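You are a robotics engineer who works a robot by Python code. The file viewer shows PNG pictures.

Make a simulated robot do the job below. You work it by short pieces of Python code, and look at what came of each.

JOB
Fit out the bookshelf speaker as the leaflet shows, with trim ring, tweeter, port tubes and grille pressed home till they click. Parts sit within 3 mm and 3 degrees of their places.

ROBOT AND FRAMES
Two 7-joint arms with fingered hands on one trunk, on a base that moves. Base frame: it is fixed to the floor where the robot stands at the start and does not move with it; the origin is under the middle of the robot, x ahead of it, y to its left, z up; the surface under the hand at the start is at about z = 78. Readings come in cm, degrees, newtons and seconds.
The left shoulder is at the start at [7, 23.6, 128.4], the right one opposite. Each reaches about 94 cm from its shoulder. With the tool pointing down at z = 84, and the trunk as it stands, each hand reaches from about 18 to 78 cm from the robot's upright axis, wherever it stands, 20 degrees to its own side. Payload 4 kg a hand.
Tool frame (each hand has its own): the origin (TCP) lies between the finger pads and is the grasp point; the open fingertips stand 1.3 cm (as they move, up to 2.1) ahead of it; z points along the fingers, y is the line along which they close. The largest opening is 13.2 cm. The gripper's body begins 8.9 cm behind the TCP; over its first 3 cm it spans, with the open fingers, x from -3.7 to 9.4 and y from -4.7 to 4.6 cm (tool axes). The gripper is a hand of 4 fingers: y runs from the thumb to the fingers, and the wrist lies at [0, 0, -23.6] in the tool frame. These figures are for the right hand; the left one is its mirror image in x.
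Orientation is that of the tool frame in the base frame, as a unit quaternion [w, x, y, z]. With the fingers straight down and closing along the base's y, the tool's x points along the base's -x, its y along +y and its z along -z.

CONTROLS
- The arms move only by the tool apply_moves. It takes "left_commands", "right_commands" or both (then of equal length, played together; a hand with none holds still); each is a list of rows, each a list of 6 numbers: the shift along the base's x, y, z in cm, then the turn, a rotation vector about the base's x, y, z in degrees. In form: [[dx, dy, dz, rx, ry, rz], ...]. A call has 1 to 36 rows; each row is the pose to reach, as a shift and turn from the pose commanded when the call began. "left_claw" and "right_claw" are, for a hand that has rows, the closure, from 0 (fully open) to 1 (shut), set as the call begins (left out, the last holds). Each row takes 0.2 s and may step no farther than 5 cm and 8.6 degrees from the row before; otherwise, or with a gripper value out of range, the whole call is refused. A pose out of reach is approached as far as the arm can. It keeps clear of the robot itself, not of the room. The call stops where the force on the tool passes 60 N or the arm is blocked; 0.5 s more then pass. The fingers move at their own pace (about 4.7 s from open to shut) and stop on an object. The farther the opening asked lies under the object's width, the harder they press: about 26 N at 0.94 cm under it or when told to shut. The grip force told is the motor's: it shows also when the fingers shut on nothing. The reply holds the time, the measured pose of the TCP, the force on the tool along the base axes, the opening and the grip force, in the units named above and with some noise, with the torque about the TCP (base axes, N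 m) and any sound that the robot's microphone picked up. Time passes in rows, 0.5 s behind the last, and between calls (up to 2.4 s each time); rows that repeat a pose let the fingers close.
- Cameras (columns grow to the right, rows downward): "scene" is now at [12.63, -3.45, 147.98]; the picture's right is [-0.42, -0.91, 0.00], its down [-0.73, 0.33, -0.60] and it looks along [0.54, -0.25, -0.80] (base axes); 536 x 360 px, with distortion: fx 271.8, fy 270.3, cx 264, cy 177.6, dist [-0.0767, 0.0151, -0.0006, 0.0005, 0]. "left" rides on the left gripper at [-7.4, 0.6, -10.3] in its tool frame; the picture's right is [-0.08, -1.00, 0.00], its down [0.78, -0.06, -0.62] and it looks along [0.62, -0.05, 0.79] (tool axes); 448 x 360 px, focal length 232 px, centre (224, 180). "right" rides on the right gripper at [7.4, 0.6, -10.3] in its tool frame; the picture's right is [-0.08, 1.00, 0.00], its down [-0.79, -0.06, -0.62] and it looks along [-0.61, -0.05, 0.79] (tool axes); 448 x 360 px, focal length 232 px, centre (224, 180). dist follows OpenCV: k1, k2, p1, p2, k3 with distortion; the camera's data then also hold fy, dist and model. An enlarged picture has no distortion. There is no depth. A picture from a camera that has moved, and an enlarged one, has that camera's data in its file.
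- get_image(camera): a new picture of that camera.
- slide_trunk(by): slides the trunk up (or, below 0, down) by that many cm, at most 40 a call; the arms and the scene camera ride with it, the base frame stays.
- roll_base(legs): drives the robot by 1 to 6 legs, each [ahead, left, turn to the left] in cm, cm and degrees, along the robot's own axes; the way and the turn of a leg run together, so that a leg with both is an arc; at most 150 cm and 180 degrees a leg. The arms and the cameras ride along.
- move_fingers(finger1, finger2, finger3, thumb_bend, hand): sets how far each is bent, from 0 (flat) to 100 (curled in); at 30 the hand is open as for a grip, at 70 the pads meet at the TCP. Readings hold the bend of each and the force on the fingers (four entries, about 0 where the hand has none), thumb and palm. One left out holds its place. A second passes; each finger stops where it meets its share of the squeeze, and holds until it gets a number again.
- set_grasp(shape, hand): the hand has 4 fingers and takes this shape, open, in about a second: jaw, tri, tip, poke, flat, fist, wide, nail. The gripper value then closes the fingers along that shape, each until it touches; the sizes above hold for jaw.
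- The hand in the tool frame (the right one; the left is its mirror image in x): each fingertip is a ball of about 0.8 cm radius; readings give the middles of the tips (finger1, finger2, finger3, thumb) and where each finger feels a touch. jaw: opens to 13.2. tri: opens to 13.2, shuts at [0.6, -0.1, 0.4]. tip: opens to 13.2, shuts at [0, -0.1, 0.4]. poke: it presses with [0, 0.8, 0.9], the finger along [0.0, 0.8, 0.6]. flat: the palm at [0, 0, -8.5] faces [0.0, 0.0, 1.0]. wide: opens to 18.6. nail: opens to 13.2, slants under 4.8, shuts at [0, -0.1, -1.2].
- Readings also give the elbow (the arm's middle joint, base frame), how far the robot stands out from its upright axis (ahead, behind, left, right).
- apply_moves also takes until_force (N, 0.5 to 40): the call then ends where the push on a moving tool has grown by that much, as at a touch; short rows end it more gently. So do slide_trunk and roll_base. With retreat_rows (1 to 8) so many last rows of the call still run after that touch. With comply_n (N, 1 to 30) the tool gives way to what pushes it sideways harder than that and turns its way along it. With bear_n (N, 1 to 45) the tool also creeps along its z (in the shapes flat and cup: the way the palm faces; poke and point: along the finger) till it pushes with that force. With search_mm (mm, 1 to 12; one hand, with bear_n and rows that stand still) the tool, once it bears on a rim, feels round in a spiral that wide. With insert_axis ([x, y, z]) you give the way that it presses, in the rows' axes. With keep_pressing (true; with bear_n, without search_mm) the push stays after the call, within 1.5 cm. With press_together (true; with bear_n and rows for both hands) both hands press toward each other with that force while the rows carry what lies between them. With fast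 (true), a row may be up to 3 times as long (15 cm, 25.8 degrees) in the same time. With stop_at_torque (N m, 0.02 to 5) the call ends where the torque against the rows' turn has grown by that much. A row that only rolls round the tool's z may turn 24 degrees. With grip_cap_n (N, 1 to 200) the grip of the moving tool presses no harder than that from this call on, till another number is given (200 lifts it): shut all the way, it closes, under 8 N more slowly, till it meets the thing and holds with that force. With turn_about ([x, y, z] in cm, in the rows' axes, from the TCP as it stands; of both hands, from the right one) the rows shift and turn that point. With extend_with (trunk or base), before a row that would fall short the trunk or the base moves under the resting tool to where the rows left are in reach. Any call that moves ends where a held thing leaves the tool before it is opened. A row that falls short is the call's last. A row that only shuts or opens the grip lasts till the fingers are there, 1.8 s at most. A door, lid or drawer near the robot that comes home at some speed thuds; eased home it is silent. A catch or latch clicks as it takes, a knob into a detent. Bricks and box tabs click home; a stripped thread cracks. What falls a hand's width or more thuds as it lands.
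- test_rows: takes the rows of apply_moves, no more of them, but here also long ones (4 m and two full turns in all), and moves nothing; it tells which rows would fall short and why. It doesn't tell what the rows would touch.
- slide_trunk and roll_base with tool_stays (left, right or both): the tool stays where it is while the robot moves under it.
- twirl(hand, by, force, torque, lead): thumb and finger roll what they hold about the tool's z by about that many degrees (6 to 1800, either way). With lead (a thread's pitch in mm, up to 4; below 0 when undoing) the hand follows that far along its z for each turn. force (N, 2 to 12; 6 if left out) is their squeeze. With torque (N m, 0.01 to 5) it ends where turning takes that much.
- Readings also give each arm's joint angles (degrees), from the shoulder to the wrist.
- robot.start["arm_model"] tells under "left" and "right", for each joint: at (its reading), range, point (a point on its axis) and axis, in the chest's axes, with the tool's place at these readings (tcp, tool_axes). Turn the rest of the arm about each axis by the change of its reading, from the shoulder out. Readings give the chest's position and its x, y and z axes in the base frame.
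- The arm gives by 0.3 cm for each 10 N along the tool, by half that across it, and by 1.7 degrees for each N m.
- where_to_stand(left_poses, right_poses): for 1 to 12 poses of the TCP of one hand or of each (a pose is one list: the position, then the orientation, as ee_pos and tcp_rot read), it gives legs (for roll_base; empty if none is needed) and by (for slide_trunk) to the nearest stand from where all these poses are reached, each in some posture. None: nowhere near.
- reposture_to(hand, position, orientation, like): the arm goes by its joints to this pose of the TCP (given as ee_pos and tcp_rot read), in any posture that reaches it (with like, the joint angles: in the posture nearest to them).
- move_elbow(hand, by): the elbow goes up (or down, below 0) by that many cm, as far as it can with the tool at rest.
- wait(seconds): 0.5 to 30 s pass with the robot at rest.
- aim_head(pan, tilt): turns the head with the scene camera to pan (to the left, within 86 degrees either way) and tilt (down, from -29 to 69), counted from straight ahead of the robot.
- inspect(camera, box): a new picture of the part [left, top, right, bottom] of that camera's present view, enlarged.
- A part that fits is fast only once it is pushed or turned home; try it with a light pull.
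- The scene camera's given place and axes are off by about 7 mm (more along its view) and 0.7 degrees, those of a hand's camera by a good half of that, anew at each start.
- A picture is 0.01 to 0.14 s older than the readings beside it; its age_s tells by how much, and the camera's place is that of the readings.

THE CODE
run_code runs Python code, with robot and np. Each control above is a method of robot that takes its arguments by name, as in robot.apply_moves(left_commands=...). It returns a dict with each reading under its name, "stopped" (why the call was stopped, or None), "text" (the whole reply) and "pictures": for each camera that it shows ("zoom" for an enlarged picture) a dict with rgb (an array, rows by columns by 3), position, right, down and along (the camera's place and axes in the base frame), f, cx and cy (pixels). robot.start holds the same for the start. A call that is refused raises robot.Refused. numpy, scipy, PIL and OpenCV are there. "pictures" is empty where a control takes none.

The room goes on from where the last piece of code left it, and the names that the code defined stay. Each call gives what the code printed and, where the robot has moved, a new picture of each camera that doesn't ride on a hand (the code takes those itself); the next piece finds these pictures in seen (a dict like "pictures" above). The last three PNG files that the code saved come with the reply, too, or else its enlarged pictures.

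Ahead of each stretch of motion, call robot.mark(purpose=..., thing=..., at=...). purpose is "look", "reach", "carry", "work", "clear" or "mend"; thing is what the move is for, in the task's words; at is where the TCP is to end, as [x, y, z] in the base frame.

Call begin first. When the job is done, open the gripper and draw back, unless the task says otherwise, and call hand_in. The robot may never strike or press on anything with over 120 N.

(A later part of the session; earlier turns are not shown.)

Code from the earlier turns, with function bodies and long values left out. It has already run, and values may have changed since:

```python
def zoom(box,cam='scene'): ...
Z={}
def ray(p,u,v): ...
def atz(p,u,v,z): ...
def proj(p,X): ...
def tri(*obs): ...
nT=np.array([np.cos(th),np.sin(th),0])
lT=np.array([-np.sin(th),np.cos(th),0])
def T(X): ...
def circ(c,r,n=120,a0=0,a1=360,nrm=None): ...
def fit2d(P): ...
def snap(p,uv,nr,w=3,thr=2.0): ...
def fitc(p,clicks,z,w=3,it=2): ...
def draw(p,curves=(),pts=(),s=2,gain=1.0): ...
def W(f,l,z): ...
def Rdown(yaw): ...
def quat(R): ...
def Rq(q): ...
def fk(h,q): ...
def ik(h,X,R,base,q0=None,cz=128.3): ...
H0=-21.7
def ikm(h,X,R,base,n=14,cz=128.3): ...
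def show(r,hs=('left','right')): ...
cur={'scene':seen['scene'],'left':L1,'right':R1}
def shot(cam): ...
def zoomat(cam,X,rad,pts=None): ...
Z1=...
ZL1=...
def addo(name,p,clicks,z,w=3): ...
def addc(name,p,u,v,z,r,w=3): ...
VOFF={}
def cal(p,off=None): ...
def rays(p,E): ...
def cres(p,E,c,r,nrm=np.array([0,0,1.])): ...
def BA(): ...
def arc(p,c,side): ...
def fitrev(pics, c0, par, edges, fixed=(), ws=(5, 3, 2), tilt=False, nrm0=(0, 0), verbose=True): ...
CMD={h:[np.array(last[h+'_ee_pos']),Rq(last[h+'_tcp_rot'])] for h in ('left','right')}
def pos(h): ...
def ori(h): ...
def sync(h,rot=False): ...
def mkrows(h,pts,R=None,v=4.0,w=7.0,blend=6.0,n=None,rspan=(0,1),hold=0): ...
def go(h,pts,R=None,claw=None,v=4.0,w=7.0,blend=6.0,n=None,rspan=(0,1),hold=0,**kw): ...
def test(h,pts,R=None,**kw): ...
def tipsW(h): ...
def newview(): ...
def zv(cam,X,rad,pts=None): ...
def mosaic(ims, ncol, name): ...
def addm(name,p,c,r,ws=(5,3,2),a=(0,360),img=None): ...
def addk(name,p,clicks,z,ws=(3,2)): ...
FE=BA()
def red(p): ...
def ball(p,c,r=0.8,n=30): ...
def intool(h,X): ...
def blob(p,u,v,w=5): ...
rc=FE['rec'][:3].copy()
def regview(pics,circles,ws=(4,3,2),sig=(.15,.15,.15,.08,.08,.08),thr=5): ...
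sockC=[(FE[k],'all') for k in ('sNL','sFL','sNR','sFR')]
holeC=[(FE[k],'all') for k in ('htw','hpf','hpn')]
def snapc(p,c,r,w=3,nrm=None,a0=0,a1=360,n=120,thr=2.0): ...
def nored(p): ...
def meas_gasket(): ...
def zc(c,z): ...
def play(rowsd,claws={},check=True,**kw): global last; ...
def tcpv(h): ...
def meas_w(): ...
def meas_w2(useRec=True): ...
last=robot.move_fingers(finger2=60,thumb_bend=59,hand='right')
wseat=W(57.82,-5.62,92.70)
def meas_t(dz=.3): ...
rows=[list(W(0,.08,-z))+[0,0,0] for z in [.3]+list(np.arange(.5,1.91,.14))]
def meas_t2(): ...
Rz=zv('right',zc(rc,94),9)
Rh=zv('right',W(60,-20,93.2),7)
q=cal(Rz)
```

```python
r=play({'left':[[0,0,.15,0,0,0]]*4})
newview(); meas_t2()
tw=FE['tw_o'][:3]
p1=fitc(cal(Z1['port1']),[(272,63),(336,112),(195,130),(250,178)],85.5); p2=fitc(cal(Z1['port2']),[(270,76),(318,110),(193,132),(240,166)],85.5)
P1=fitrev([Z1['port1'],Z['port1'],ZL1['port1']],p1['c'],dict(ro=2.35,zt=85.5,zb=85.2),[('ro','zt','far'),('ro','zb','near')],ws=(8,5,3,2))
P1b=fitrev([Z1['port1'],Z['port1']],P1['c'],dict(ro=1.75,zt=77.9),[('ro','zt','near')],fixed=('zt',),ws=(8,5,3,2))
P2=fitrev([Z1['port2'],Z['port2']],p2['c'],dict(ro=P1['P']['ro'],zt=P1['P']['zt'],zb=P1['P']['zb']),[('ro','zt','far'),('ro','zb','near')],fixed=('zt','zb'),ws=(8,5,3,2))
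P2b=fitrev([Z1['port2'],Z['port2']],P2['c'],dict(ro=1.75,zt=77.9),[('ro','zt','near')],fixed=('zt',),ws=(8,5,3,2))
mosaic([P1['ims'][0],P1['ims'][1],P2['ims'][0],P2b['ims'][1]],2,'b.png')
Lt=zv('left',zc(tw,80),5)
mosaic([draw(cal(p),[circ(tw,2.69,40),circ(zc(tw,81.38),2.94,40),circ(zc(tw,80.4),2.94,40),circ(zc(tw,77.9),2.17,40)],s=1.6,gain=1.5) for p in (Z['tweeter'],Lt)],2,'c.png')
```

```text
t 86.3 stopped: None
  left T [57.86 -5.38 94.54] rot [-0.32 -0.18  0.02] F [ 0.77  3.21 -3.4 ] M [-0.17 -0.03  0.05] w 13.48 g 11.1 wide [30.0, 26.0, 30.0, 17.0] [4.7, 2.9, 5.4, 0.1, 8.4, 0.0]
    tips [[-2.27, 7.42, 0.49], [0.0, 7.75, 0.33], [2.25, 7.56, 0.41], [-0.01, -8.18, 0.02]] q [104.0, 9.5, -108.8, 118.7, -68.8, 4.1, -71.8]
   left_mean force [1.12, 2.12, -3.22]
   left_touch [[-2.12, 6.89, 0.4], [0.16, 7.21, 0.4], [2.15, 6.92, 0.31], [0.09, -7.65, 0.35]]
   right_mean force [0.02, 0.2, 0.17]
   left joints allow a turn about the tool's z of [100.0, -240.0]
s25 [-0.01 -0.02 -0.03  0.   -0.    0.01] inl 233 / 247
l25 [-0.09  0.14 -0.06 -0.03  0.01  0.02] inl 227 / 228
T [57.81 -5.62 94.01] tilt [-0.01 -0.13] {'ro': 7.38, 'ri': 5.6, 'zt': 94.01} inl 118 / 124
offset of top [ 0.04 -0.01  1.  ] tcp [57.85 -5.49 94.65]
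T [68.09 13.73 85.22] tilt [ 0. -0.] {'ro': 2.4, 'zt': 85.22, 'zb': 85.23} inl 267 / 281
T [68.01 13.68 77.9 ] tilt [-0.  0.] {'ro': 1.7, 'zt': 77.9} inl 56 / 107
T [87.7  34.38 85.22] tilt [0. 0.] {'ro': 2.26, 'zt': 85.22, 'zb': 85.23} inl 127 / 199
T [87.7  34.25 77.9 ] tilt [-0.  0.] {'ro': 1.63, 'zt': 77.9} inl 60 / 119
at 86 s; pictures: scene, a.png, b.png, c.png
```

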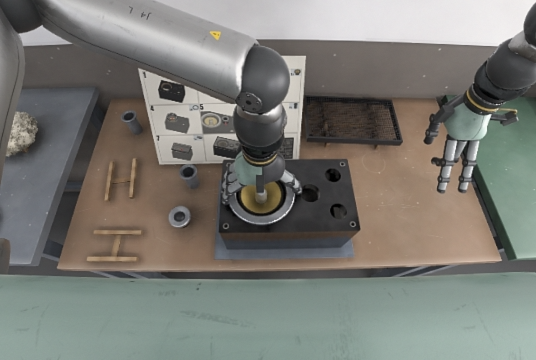

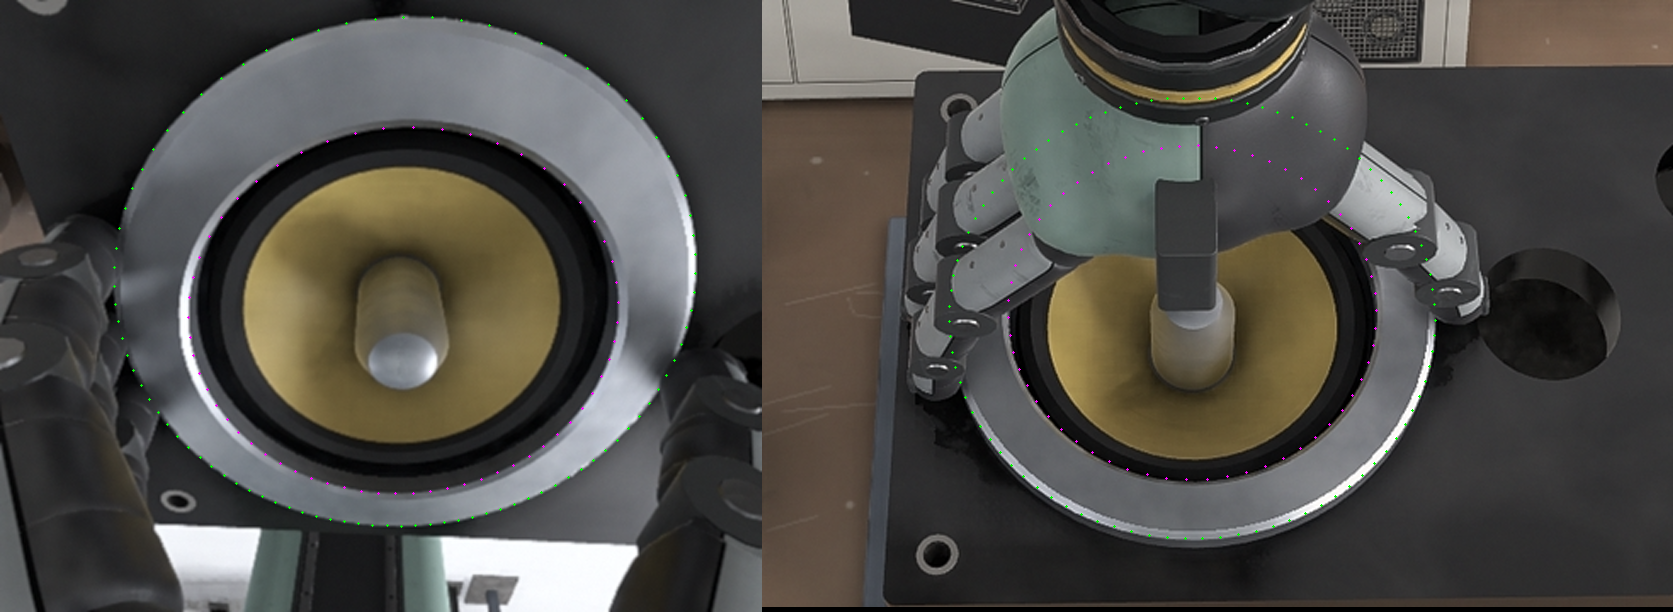

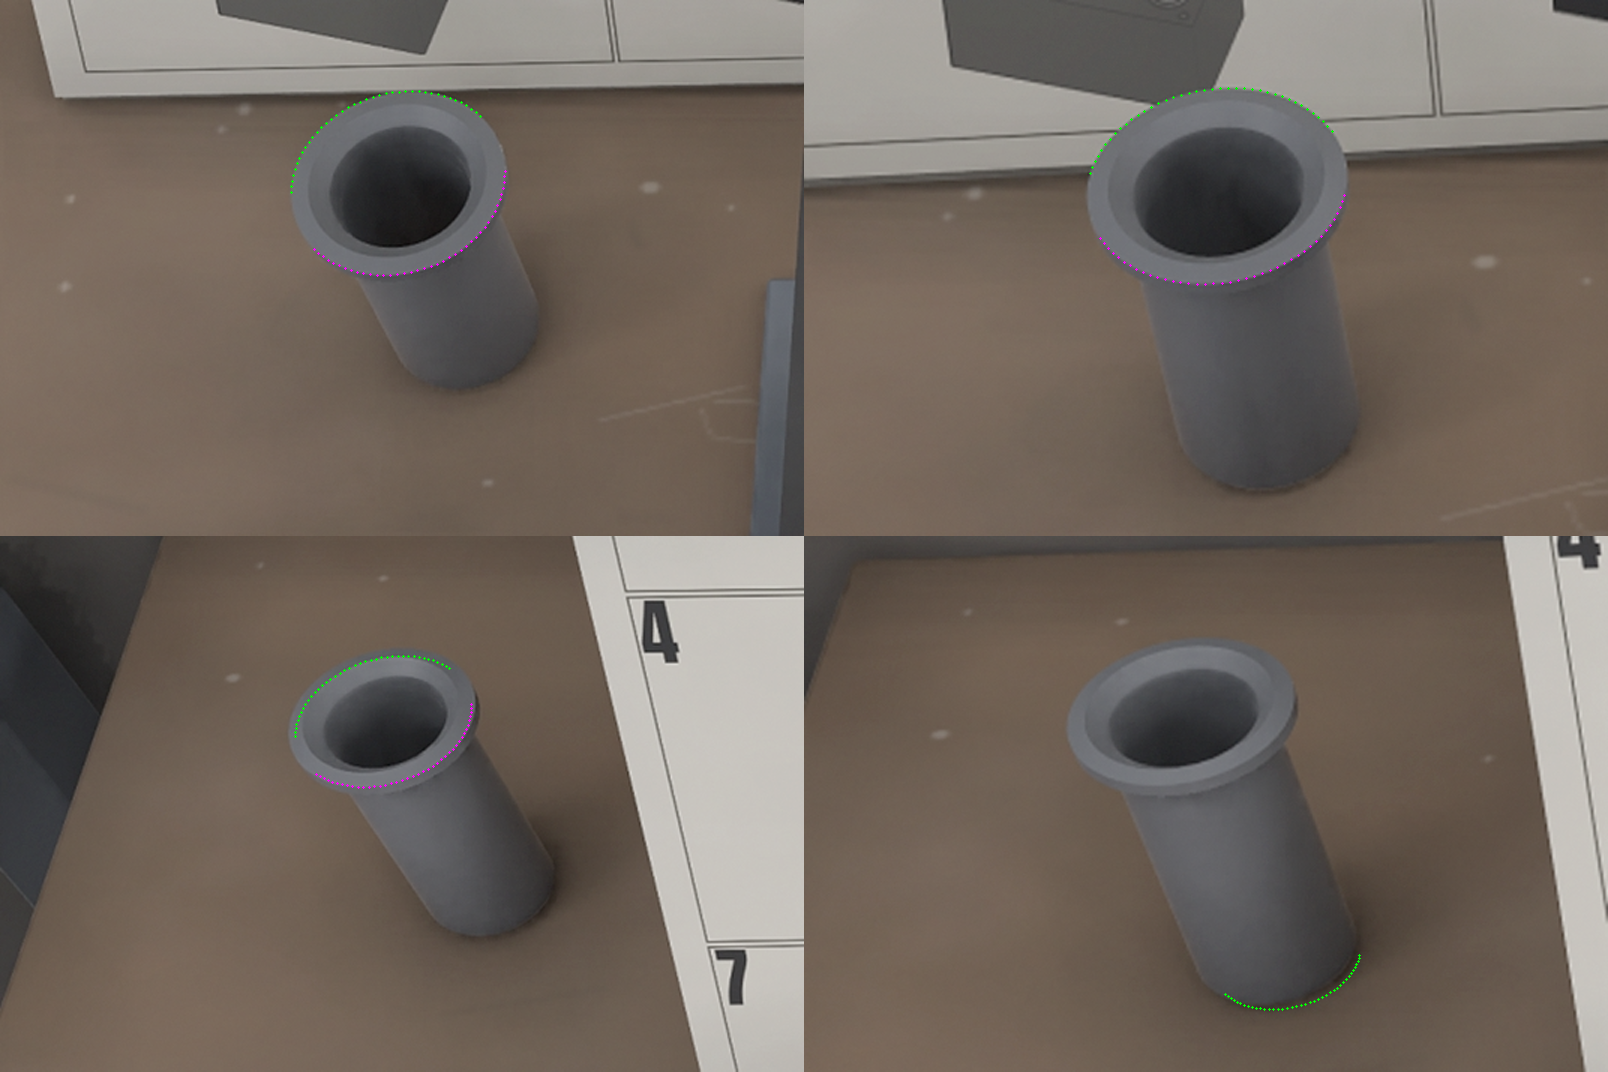

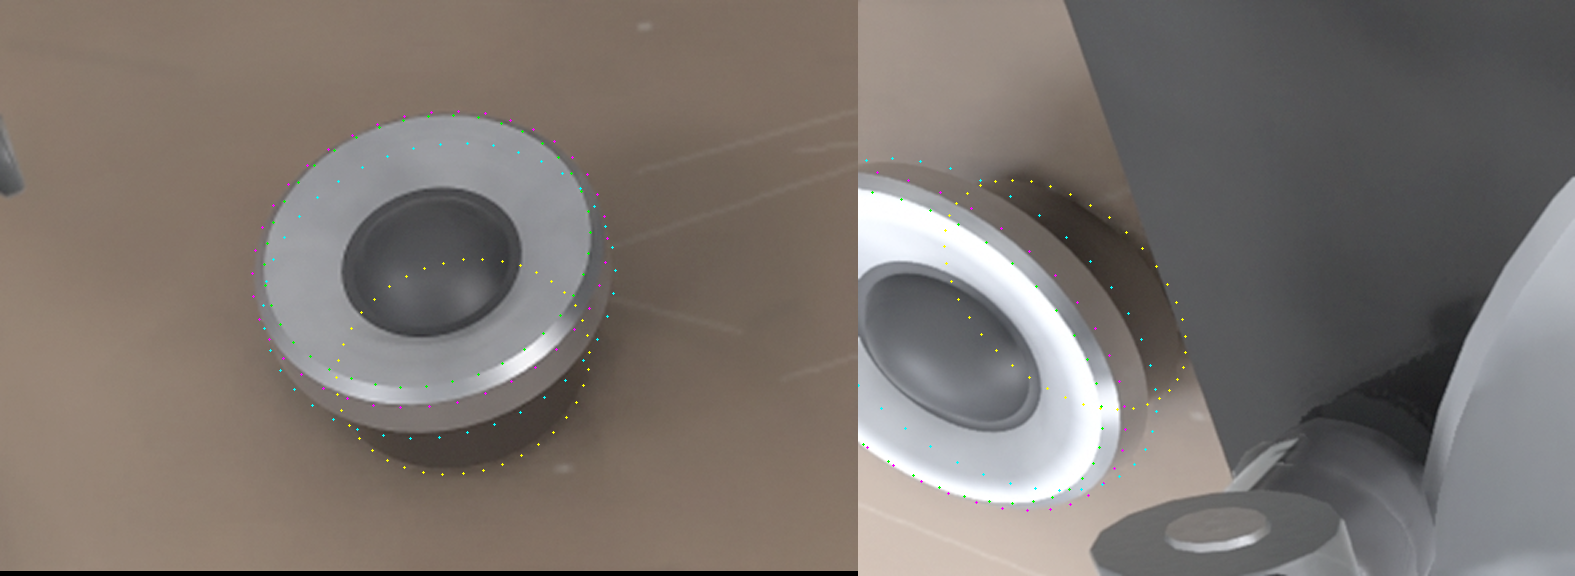

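```python
robot.mark(purpose='clear',thing='trim ring',at=list(zc(rc,97)))
CMD['left'][0]=tcpv('left')+[0,0,.1]
play({'left':[[0,0,-.1,0,0,0],[0,0,-.1,0,0,0],[0,0,0,0,0,0],[0,0,.8,0,0,0],[0,0,2.4,0,0,0]]},{'left':0.14})
robot.mark(purpose='reach',thing='tweeter',at=list(zc(tw,81.7)))
go('left',[W(58,15.6,98),zc(tw,85.3)],Rdown(H0+90),claw=0.57,blend=5,rspan=(0,.95))
newview(); Lz=zv('left',tw,4.5); regview([Lz],[(FE['tw_o'],'all'),(FE['tw_i'],'all')],ws=(6,4,3,2)); print(T(tcpv('left')),T(CMD['left'][0]))
tp=tipsW('left')
mosaic([draw(cal(cur['left']),[ball(cur['left'],t) for t in tp]),draw(cal(Lz),[circ(tw,2.69,60),circ(FE['tw_i'][:3],1.49,40)])],2,'a.png')
```

```text
t 87.8 stopped: None
  left T [57.79 -5.51 97.06] rot [-0.09 -0.13 -0.09] F [ 0.44 -0.58 -0.1 ] M [ 0.01 -0.03  0.01] w 16.04 g 0.1 wide [17.0, 16.0, 16.0, 4.0] [0.1, 0.1, 0.1, 0.0, 0.1, 0.0]
    tips [[-2.34, 8.78, -0.39], [0.06, 8.87, -0.44], [2.28, 8.78, -0.32], [-0.04, -8.98, -0.59]] q [106.5, 10.2, -106.4, 119.8, -70.3, 7.3, -71.0]
   left joints allow a turn about the tool's z of [100.0, -240.0]
t 91.5 stopped: None
  left T [56.8  15.66 85.22] rot [ 0.2  -0.35 89.94] F [ 0.74 -0.24 -0.5 ] M [ 0.01  0.02 -0.02] w 8.04 g 0.0 wide [46.0, 46.0, 46.0, 46.0] [0.1, 0.0, 0.0, 0.0, 0.1, 0.0]
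    tips [[-2.35, 4.88, 0.58], [-0.03, 4.68, 0.58], [2.21, 4.8, 0.52], [-0.01, -4.96, 0.36]] q [94.4, 44.6, -121.9, 128.6, -65.1, -15.3, -9.9]
   left joints allow a turn about the tool's z of [160.0, -180.0]
l26 [ 0.17 -0.02 -0.02  0.    0.01  0.  ] inl 78 / 78
[57.   15.53 85.36] [56.86 15.63 85.3 ]
at 92 s; pictures: scene, a.png
```

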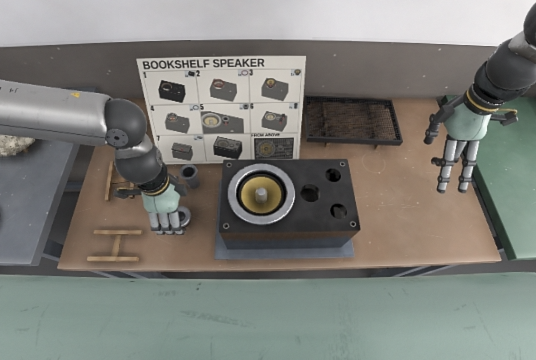

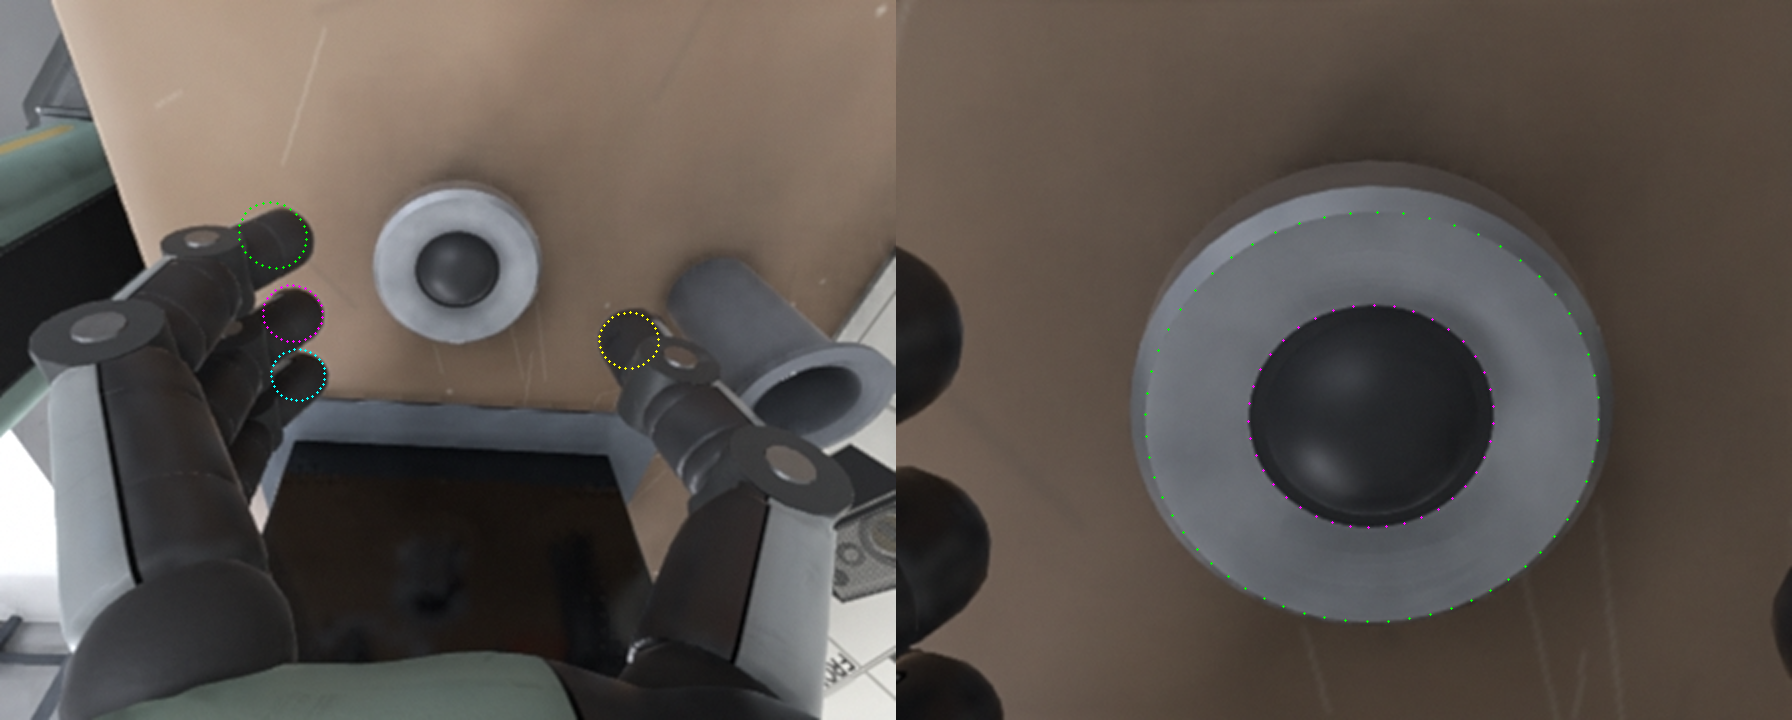

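```python
Lp1=zv('left',zc(P1['c'],82),5)
CMD['left'][0]=(tcpv('left')*2+CMD['left'][0]+pos('left'))/4
go('left',[zc(tw,81.95)],v=2)
r=play({'left':[[0]*6]*2},{'left':1.0},grip_cap_n=22)
newview(); tp=tipsW('left'); print([T(t) for t in tp])
Lz=zv('left',tw,4.5)
twE=[('ro','zt','all'),('ri','zi','all')]
def fit_tw(pics,c0):
    A=fitrev(pics,c0,dict(ro=2.69,ri=1.49,zt=c0[2],zi=c0[2]-.41),twE,fixed=('ro','ri'),ws=(8,5,3,2),tilt=True); return A
A=fit_tw([Lz],tw)
mosaic([draw(cal(cur['left'])),A['ims'][0]],2,'a.png')
mosaic([draw(cal(Lp1),[circ(P1['c'],2.4,50),circ(P1['c']-[0,0,.3],2.4,50),circ(zc(P1['c'],78.2),1.75,40)],gain=1.5)],1,'b.png')
```

```text
t 92.6 stopped: None
  left T [56.67 15.74 81.97] rot [ 0.3  -0.2  89.94] F [-0.09 -0.58  0.3 ] M [ 0.02 -0.   -0.02] w 8.04 g 0.1 wide [46.0, 46.0, 46.0, 46.0] [0.0, 0.0, 0.1, 0.0, 0.1, 0.0]
    tips [[-2.35, 4.88, 0.58], [-0.03, 4.68, 0.58], [2.21, 4.8, 0.52], [-0.01, -4.96, 0.36]] q [89.8, 43.8, -123.2, 124.9, -62.0, -18.8, -13.1]
   left joints allow a turn about the tool's z of [160.0, -190.0]
t 95.4 stopped: None
  left T [56.77 15.78 82.02] rot [ 0.1  -0.5  89.84] F [ 0.89 -0.08  0.1 ] M [-0.01 -0.09 -0.01] w 4.63 g 21.6 wide [61.0, 55.0, 60.0, 53.0] [6.1, 6.8, 6.9, 0.0, 19.7, 0.0]
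    tips [[-2.33, 2.31, 0.45], [-0.01, 3.19, 0.52], [2.32, 2.37, 0.44], [-0.08, -3.7, 0.31]] q [89.9, 43.9, -123.1, 125.1, -62.0, -18.9, -13.1]
   left_mean force [0.1, 0.04, 0.02]
   left_touch [[-1.88, 1.92, 0.43], [-0.02, 2.76, 0.53], [1.86, 2.0, 0.47], [0.14, -3.1, 0.54]]
   right_mean force [0.03, 0.04, -0.13]
   left joints allow a turn about the tool's z of [160.0, -190.0]
[array([54.47, 18.12, 81.58]), array([53.58, 15.8 , 81.49]), array([54.39, 13.47, 81.55]), array([60.47, 15.85, 81.73])]
T [56.95 15.6  81.5 ] tilt [ 0.64 -0.08] {'ro': 2.69, 'ri': 1.49, 'zt': 81.5, 'zi': 81.08} inl 121 / 122
at 95 s; pictures: scene, a.png, b.png
```

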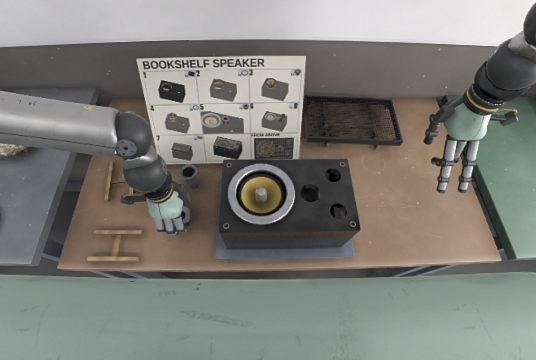

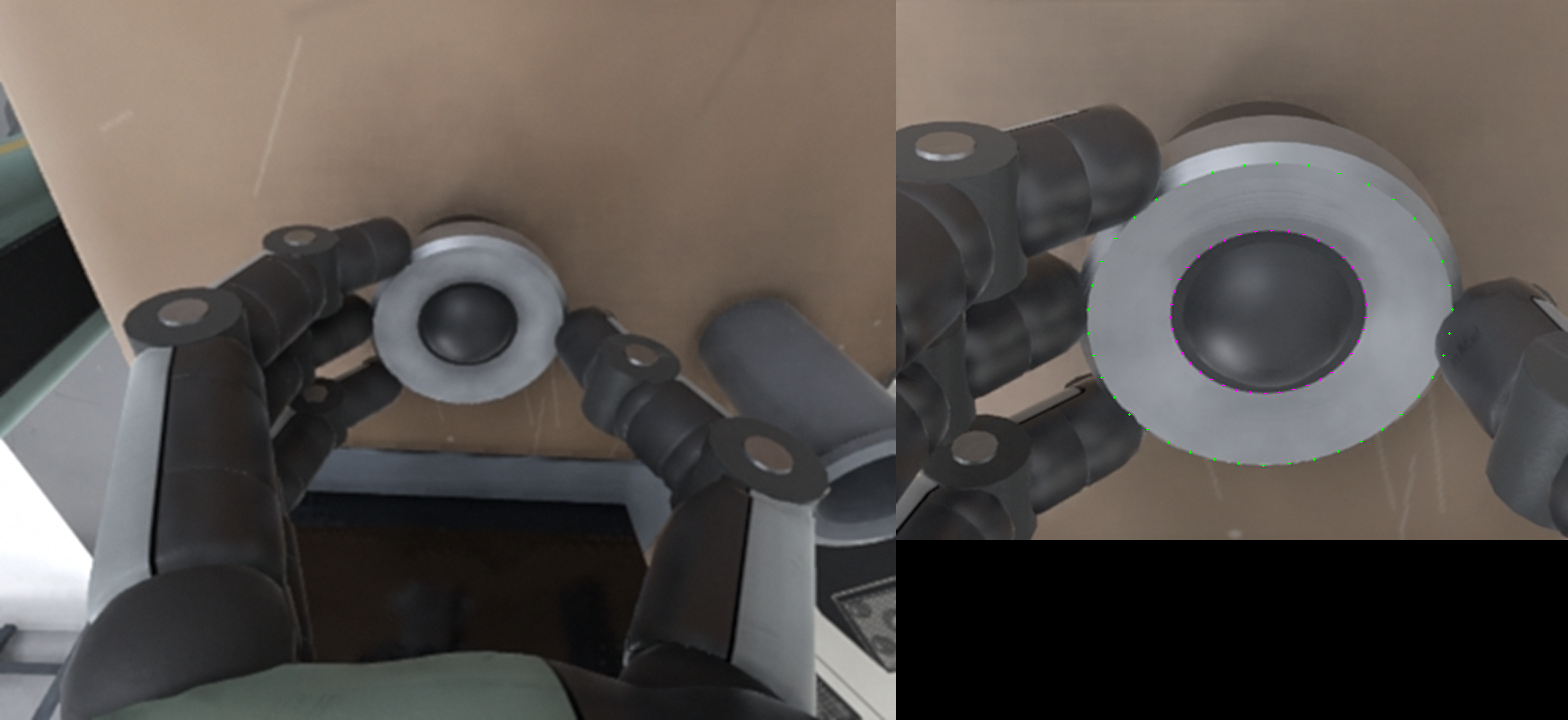

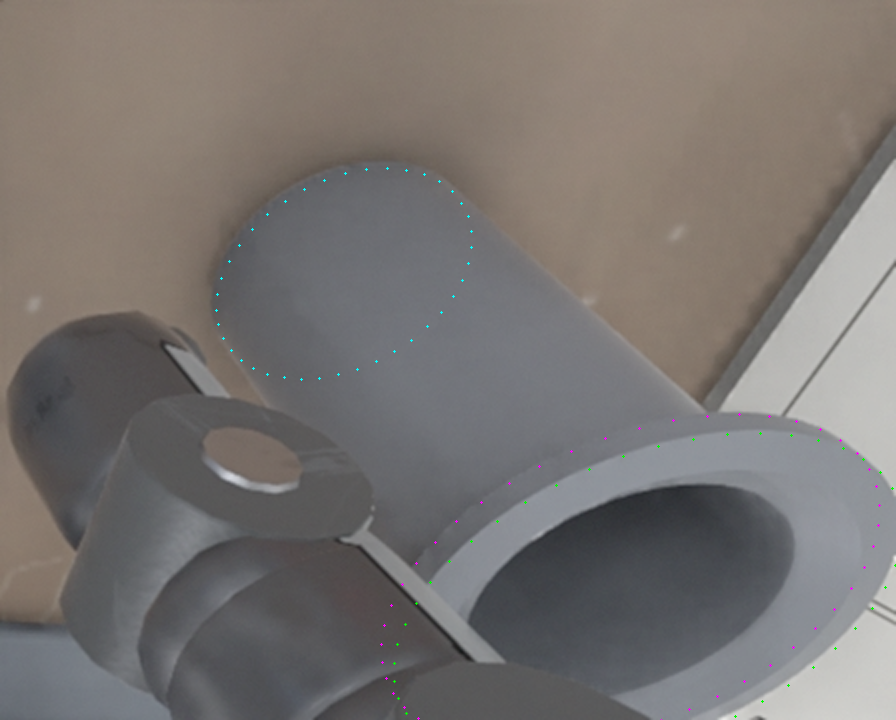

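```python
ht=FE['htw'][:3]
robot.mark(purpose='carry',thing='tweeter',at=list(zc(ht,94.7)))
off=W(-.15,0,0)
go('left',[W(59,15.3,100.3),zc(ht,100.3)+off,zc(ht,98.0)+off],v=3.5,blend=6)
newview()
def meas_tw(dz=.45):
    c0=pos('left')+ori('left')@[0,-.15,dz]
    Lz=zv('left',c0,4); Lh=zv('left',W(57.8,-22.5,93.2),9); Lw=zv('left',zc(rc,93.5),6)
    Sr=zv('scene',FE['htw'][:3]-3*lT,9); Sz=zv('scene',c0,5); Rh=zv('right',W(60,-20,94),7)
    for v in (Lz,Sz,Rh): VOFF.pop(v['view'],0)
    regview([Sr],sockC[2:]+holeC[1:]); regview([Lh,Lw],sockC[2:]+holeC[1:]+[(np.r_[wseat,4.5],'all'),(np.r_[wseat+[0,0,1.54],.9],'all')],ws=(8,5,3,2)); regview([Rh],[holeC[1],sockC[3]],ws=(8,5,3,2))
    c0=tcpv('left')+ori('left')@[0,-.15,dz]
    A=fit_tw([Lz],c0); c,n=A['c'],A['n']; bot=c-3.7*n
    print('top off',T(c-ht),'bottom off',T(bot-ht),'tcp',T(tcpv('left')))
    mosaic([draw(cal(p),[circ(ht,2.245,50),circ(c,2.69,50,nrm=n),circ(c-1.13*n,2.89,50,nrm=n),circ(bot,2.15,50,nrm=n)]+[circ(cc[:3],cc[3],20) for cc,_ in sockC+holeC[1:]],s=1.6,gain=1.5) for p in (cur['left'],Sz,Lz,Rh)],2,'a.png'); return c,n,bot
c,n,bot=meas_tw()
```

```text
t 96.6 stopped: stopped in row 4 (left hand): the held thing left the tool; the commanded pose is now the measured one
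  left T [57.55 15.71 87.85] rot [ 0.2  -0.35 89.94] F [-0.02  0.32 -0.3 ] M [ 0.01 -0.01 -0.01] w 1.42 g 0.0 wide [68.0, 64.0, 68.0, 65.0] [0.0, 0.0, 0.0, 0.0, 0.0, 0.0]
    tips [[-2.24, 1.13, 0.47], [-0.01, 1.92, 0.51], [2.33, 1.1, 0.5], [-0.03, -1.89, 0.3]] q [98.2, 45.4, -120.6, 130.2, -67.3, -11.4, -8.7]
   left joints allow a turn about the tool's z of [160.0, -180.0]
   stopped in row 4 (left hand) the held thing left the tool; the commanded pose is now the measured one
s28 [ 0.   -0.02  0.02  0.01  0.    0.01] inl 118 / 119
l28 [0. 0. 0. 0. 0. 0.] inl 0 / 0
r28 [-0.02  0.04  0.04  0.01 -0.02 -0.02] inl 44 / 60
T [57.69 15.33 86.82] tilt [ 1.25 14.22] {'ro': 2.69, 'ri': 1.49, 'zt': 86.82, 'zi': 86.18} inl 40 / 49
top off [-0.12 31.93 -6.4 ] bottom off [-0.2  31.01 -9.99] tcp [57.51 15.61 87.72]
at 97 s; pictures: scene, a.png
```

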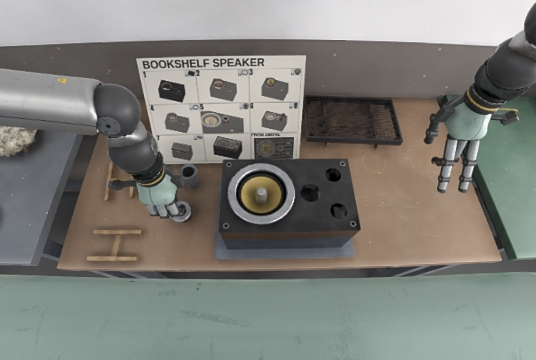

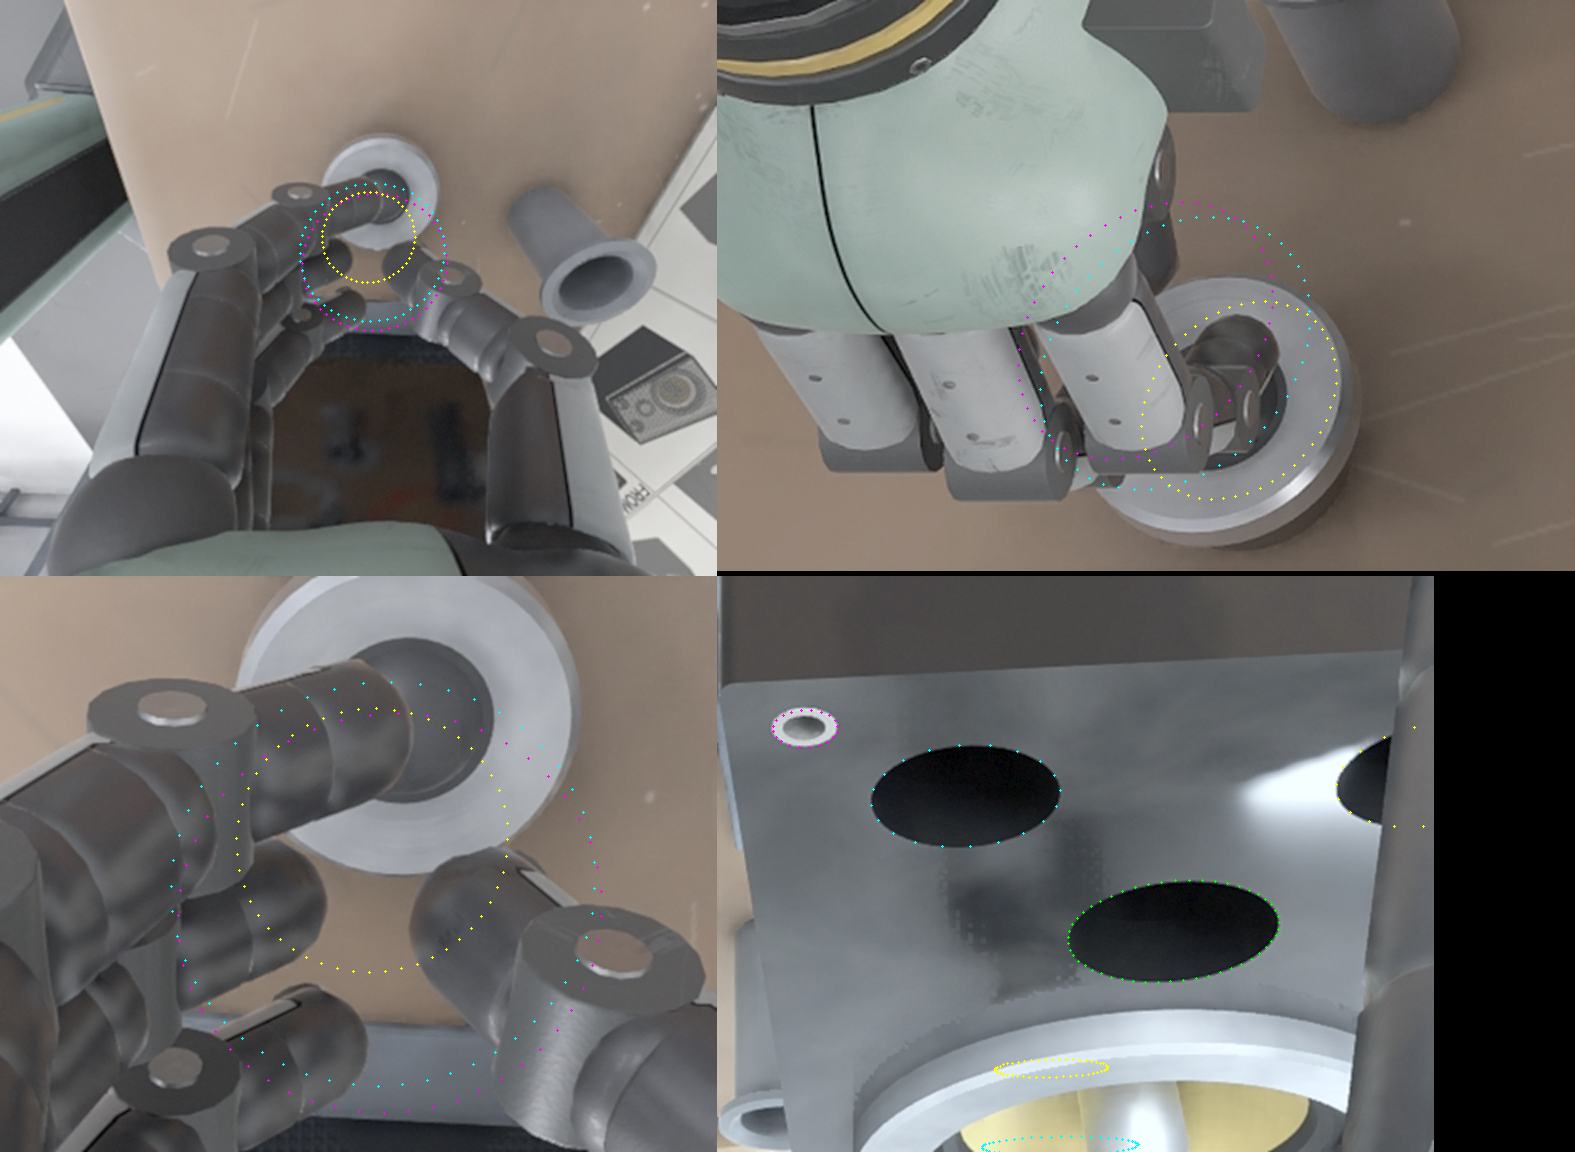

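```python
Sz=zv('scene',tw,4.5); Lz=zv('left',tw+.6*nT,4); Lp=zv('left',P1['c'],4)
regview([Lp],[(np.r_[P1['c'],2.4],'all')],ws=(8,5,3,2))
f=fitc(cal(cur['left']),[(238,87),(204,117),(272,120),(238,156)],81.63); print(T(f['c']),f['r'])
A=fitrev([Lz,Sz],f['c'],dict(ro=2.69,ri=1.49,zt=81.63,zi=81.22),twE,fixed=('ro','ri'),ws=(8,5,3,2),tilt=True)
mosaic(A['ims'],2,'a.png')
```

```text
l28 [-0.16  0.08  0.09 -0.01 -0.02  0.01] inl 11 / 12
[57.94 15.46 81.63] 2.668359760558099
T [57.95 15.42 81.52] tilt [ 1.56 -0.7 ] {'ro': 2.69, 'ri': 1.49, 'zt': 81.52, 'zi': 81.13} inl 116 / 164
at 97 s; pictures: a.png
```

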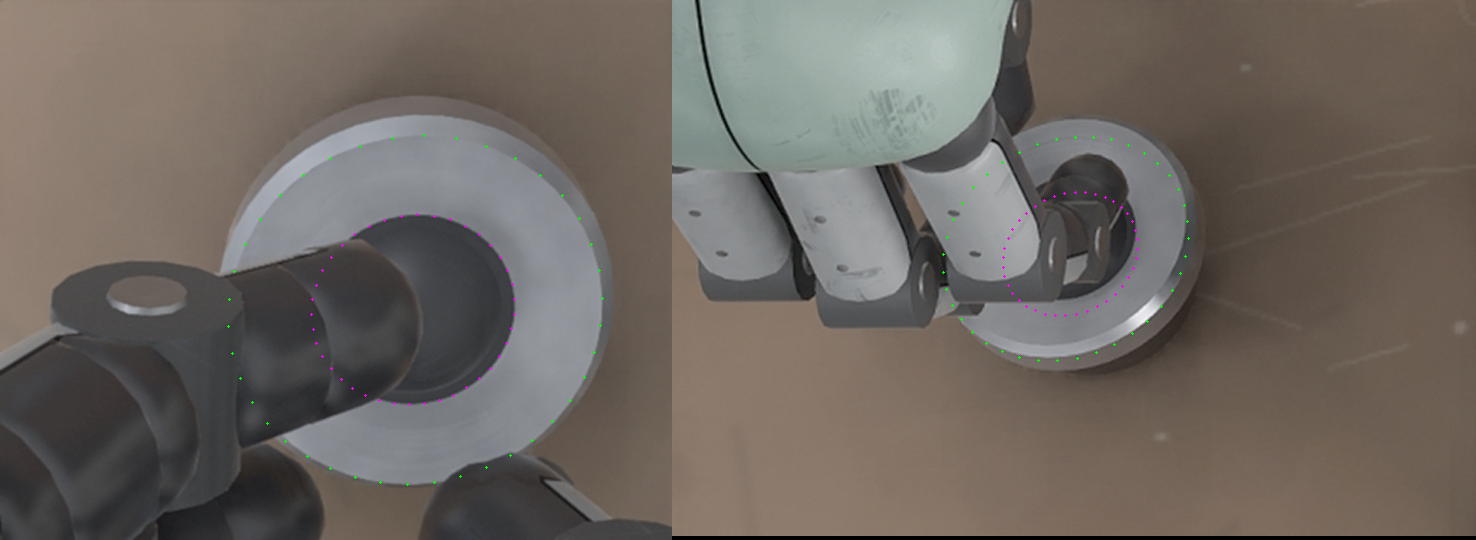

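```python
tw2=W(58.03,15.45,81.6)
robot.mark(purpose='mend',thing='tweeter',at=list(zc(tw2,81.35)))
sync('left')
go('left',[zc(tw2,84.0)],claw=0.59,n=13)
assert last['left_gripper_width']>7.2
go('left',[zc(tw2,81.4)],v=1.5,until_force=4)
r=play({'left':[[0]*6]*2},{'left':1.0},grip_cap_n=12)
newview(); tp=tipsW('left'); print([T(t) for t in tp])
Lz=zv('left',tw2,4.5); A=fit_tw([Lz],tw2); print(ori('left').T@(A['c']-tcpv('left')))
mosaic([draw(cal(cur['left'])),A['ims'][0]],2,'a.png')
```

```text
t 101.0 stopped: None
  left T [57.96 15.46 83.89] rot [ 0.2  -0.35 89.94] F [-0.33 -0.24 -0.6 ] M [-0.01  0.02 -0.04] w 7.54 g 0.1 wide [47.0, 47.0, 47.0, 48.0] [0.0, 0.0, 0.0, 0.0, 0.1, 0.0]
    tips [[-2.23, 4.62, 0.47], [0.1, 4.55, 0.47], [2.31, 4.6, 0.45], [-0.01, -4.65, 0.42]] q [92.9, 43.7, -121.9, 125.3, -63.9, -15.4, -12.2]
   left joints allow a turn about the tool's z of [160.0, -180.0]
t 102.5 stopped: None
  left T [57.88 15.58 81.44] rot [ 0.2  -0.35 89.84] F [-0.2   0.24 -0.2 ] M [ 0.02  0.01 -0.02] w 7.54 g 0.1 wide [47.0, 47.0, 47.0, 48.0] [0.1, 0.1, 0.0, 0.0, 0.1, 0.0]
    tips [[-2.23, 4.62, 0.47], [0.1, 4.55, 0.47], [2.31, 4.6, 0.45], [-0.01, -4.65, 0.42]] q [89.4, 42.7, -122.8, 122.3, -61.5, -17.8, -14.5]
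   left joints allow a turn about the tool's z of [160.0, -190.0]
t 105.1 stopped: None
  left T [57.91 15.58 81.46] rot [ 0.2  -0.35 89.94] F [1.67 0.13 0.2 ] M [ 0.04 -0.02  0.01] w 4.7 g 11.7 wide [60.0, 55.0, 61.0, 53.0] [4.1, 3.0, 3.6, 0.1, 11.3, 0.0]
    tips [[-2.32, 2.46, 0.51], [0.12, 3.27, 0.54], [2.29, 2.28, 0.49], [-0.02, -3.83, 0.39]] q [89.4, 42.8, -122.8, 122.3, -61.5, -17.8, -14.5]
   left_mean force [0.01, -0.05, 0.15]
   left_touch [[-1.9, 1.98, 0.46], [-0.12, 2.7, 0.56], [1.87, 1.92, 0.53], [0.12, -3.04, 0.44]]
   right_mean force [-0.07, 0.15, -0.07]
   left joints allow a turn about the tool's z of [160.0, -190.0]
[array([55.46, 17.9 , 80.96]), array([54.65, 15.46, 80.91]), array([55.63, 13.29, 80.95]), array([61.75, 15.6 , 81.08])]
T [58.08 15.54 81.56] tilt [ 0.3  -0.13] {'ro': 2.69, 'ri': 1.49, 'zt': 81.56, 'zi': 81.14} inl 127 / 127
[-0.17 -0.14 -0.13]
at 105 s; pictures: scene, a.png
```

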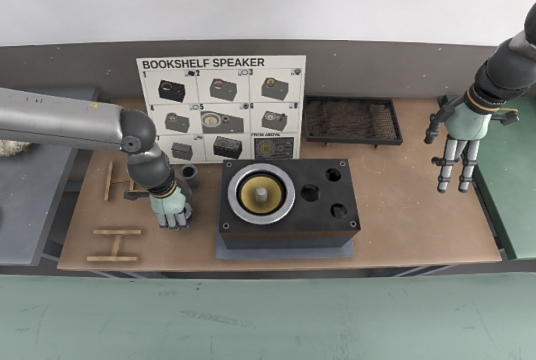

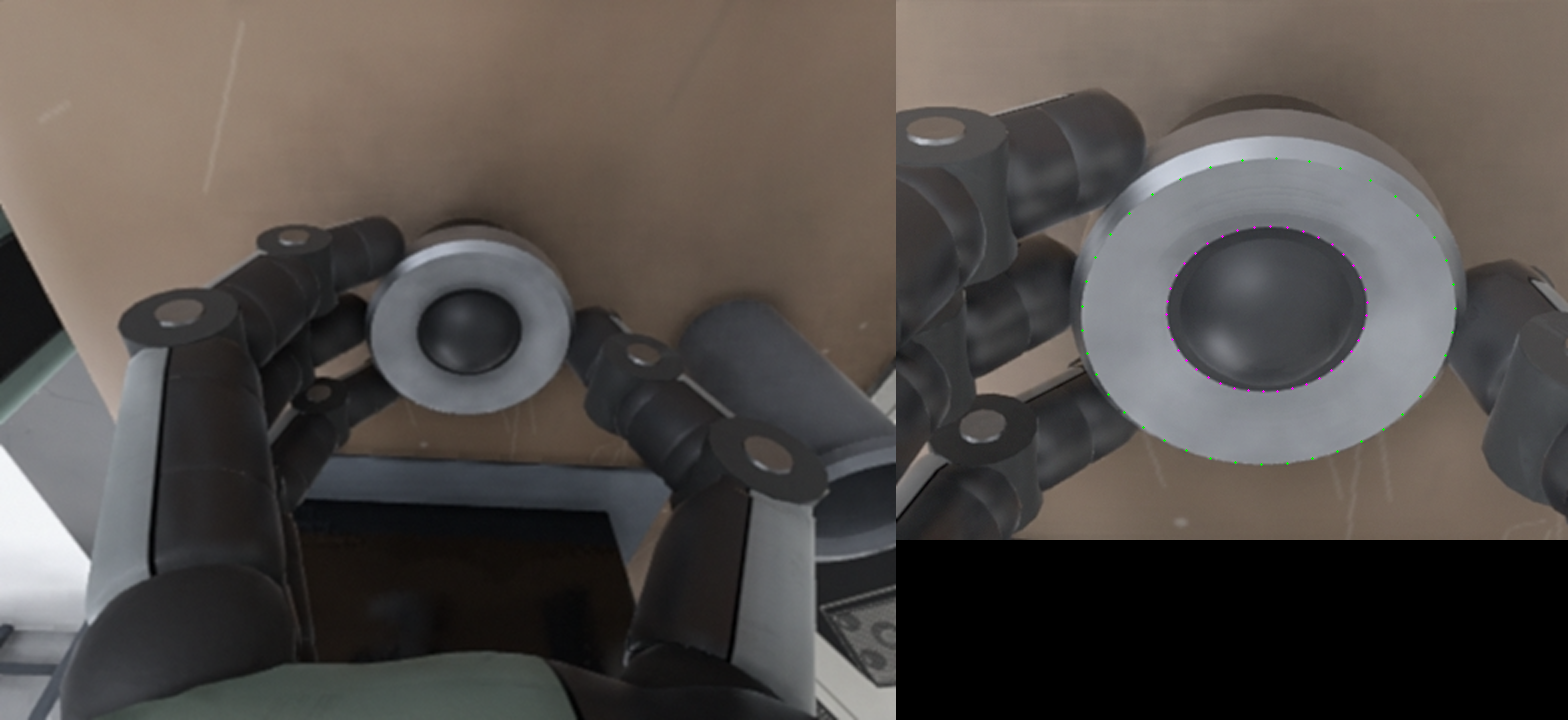

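```python
robot.mark(purpose='carry',thing='tweeter',at=list(zc(ht,94.7)))
r=go('left',[CMD['left'][0]+[0,0,1.5]],v=1)
newview(); c0=pos('left')+ori('left')@[-.15,-.15,-.13]; A=fit_tw([zv('left',c0,4.5)],c0); it=ori('left').T@(A['c']-tcpv('left')); print(it)
assert not r['stopped'] and it[2]<0.1 and np.hypot(*A['n'][:2])<0.04
off=W(-.14,-.1,0)
r=go('left',[W(59,15.3,99.8),zc(ht,99.8)+off,zc(ht,97.4)+off],v=3.2,blend=6)
newview(); c,n,bot=meas_tw(-.13)
```

```text
t 106.2 stopped: None
  left T [57.93 15.48 82.9 ] rot [ 0.07 -0.37 89.94] F [ 0.5   0.09 -0.9 ] M [ 0.02 -0.01  0.  ] w 4.69 g 11.9 wide [60.0, 55.0, 61.0, 53.0] [4.2, 3.1, 3.8, 0.0, 11.1, 0.1]
    tips [[-2.32, 2.46, 0.51], [0.12, 3.27, 0.54], [2.29, 2.28, 0.49], [-0.02, -3.83, 0.39]] q [91.1, 43.4, -121.9, 124.1, -63.3, -16.5, -13.0]
   left_touch [[-1.96, 2.0, 0.52], [-0.14, 2.6, 0.53], [1.96, 1.9, 0.54], [0.15, -3.09, 0.46]]
   left joints allow a turn about the tool's z of [160.0, -190.0]
T [58.08 15.51 83.  ] tilt [-0.09  0.19] {'ro': 2.69, 'ri': 1.49, 'zt': 83.0, 'zi': 82.59} inl 127 / 127
[-0.16 -0.15 -0.13]
t 110.2 stopped: None
  left T [ 57.48 -16.76  97.4 ] rot [ 0.22 -0.48 89.84] F [-0.18  0.46 -2.1 ] M [ 0.01 -0.01  0.  ] w 4.69 g 12.1 wide [60.0, 55.0, 61.0, 53.0] [4.2, 3.1, 3.8, 0.0, 11.1, 0.0]
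    tips [[-2.32, 2.46, 0.51], [0.12, 3.27, 0.54], [2.29, 2.28, 0.49], [-0.02, -3.83, 0.39]] q [107.7, -8.4, -105.3, 102.3, -69.2, 13.2, 21.0]
   left_touch [[-1.95, 2.04, 0.4], [-0.14, 2.7, 0.45], [1.88, 1.83, 0.4], [0.08, -3.06, 0.33]]
   left joints allow a turn about the tool's z of [180.0, -150.0]
s31 [ 0.   -0.02  0.03  0.   -0.   -0.  ] inl 58 / 58
l31 [-0.05 -0.11  0.12  0.01 -0.02  0.04] inl 36 / 133
r31 [-0.03  0.05  0.04  0.01 -0.02 -0.02] inl 46 / 60
T [ 57.75 -16.69  97.29] tilt [0.14 0.37] {'ro': 2.69, 'ri': 1.49, 'zt': 97.29, 'zi': 96.86} inl 120 / 123
top off [-0.07 -0.09  4.07] bottom off [-0.08 -0.12  0.37] tcp [ 57.61 -16.84  97.15]
at 110 s; pictures: scene, a.png
```

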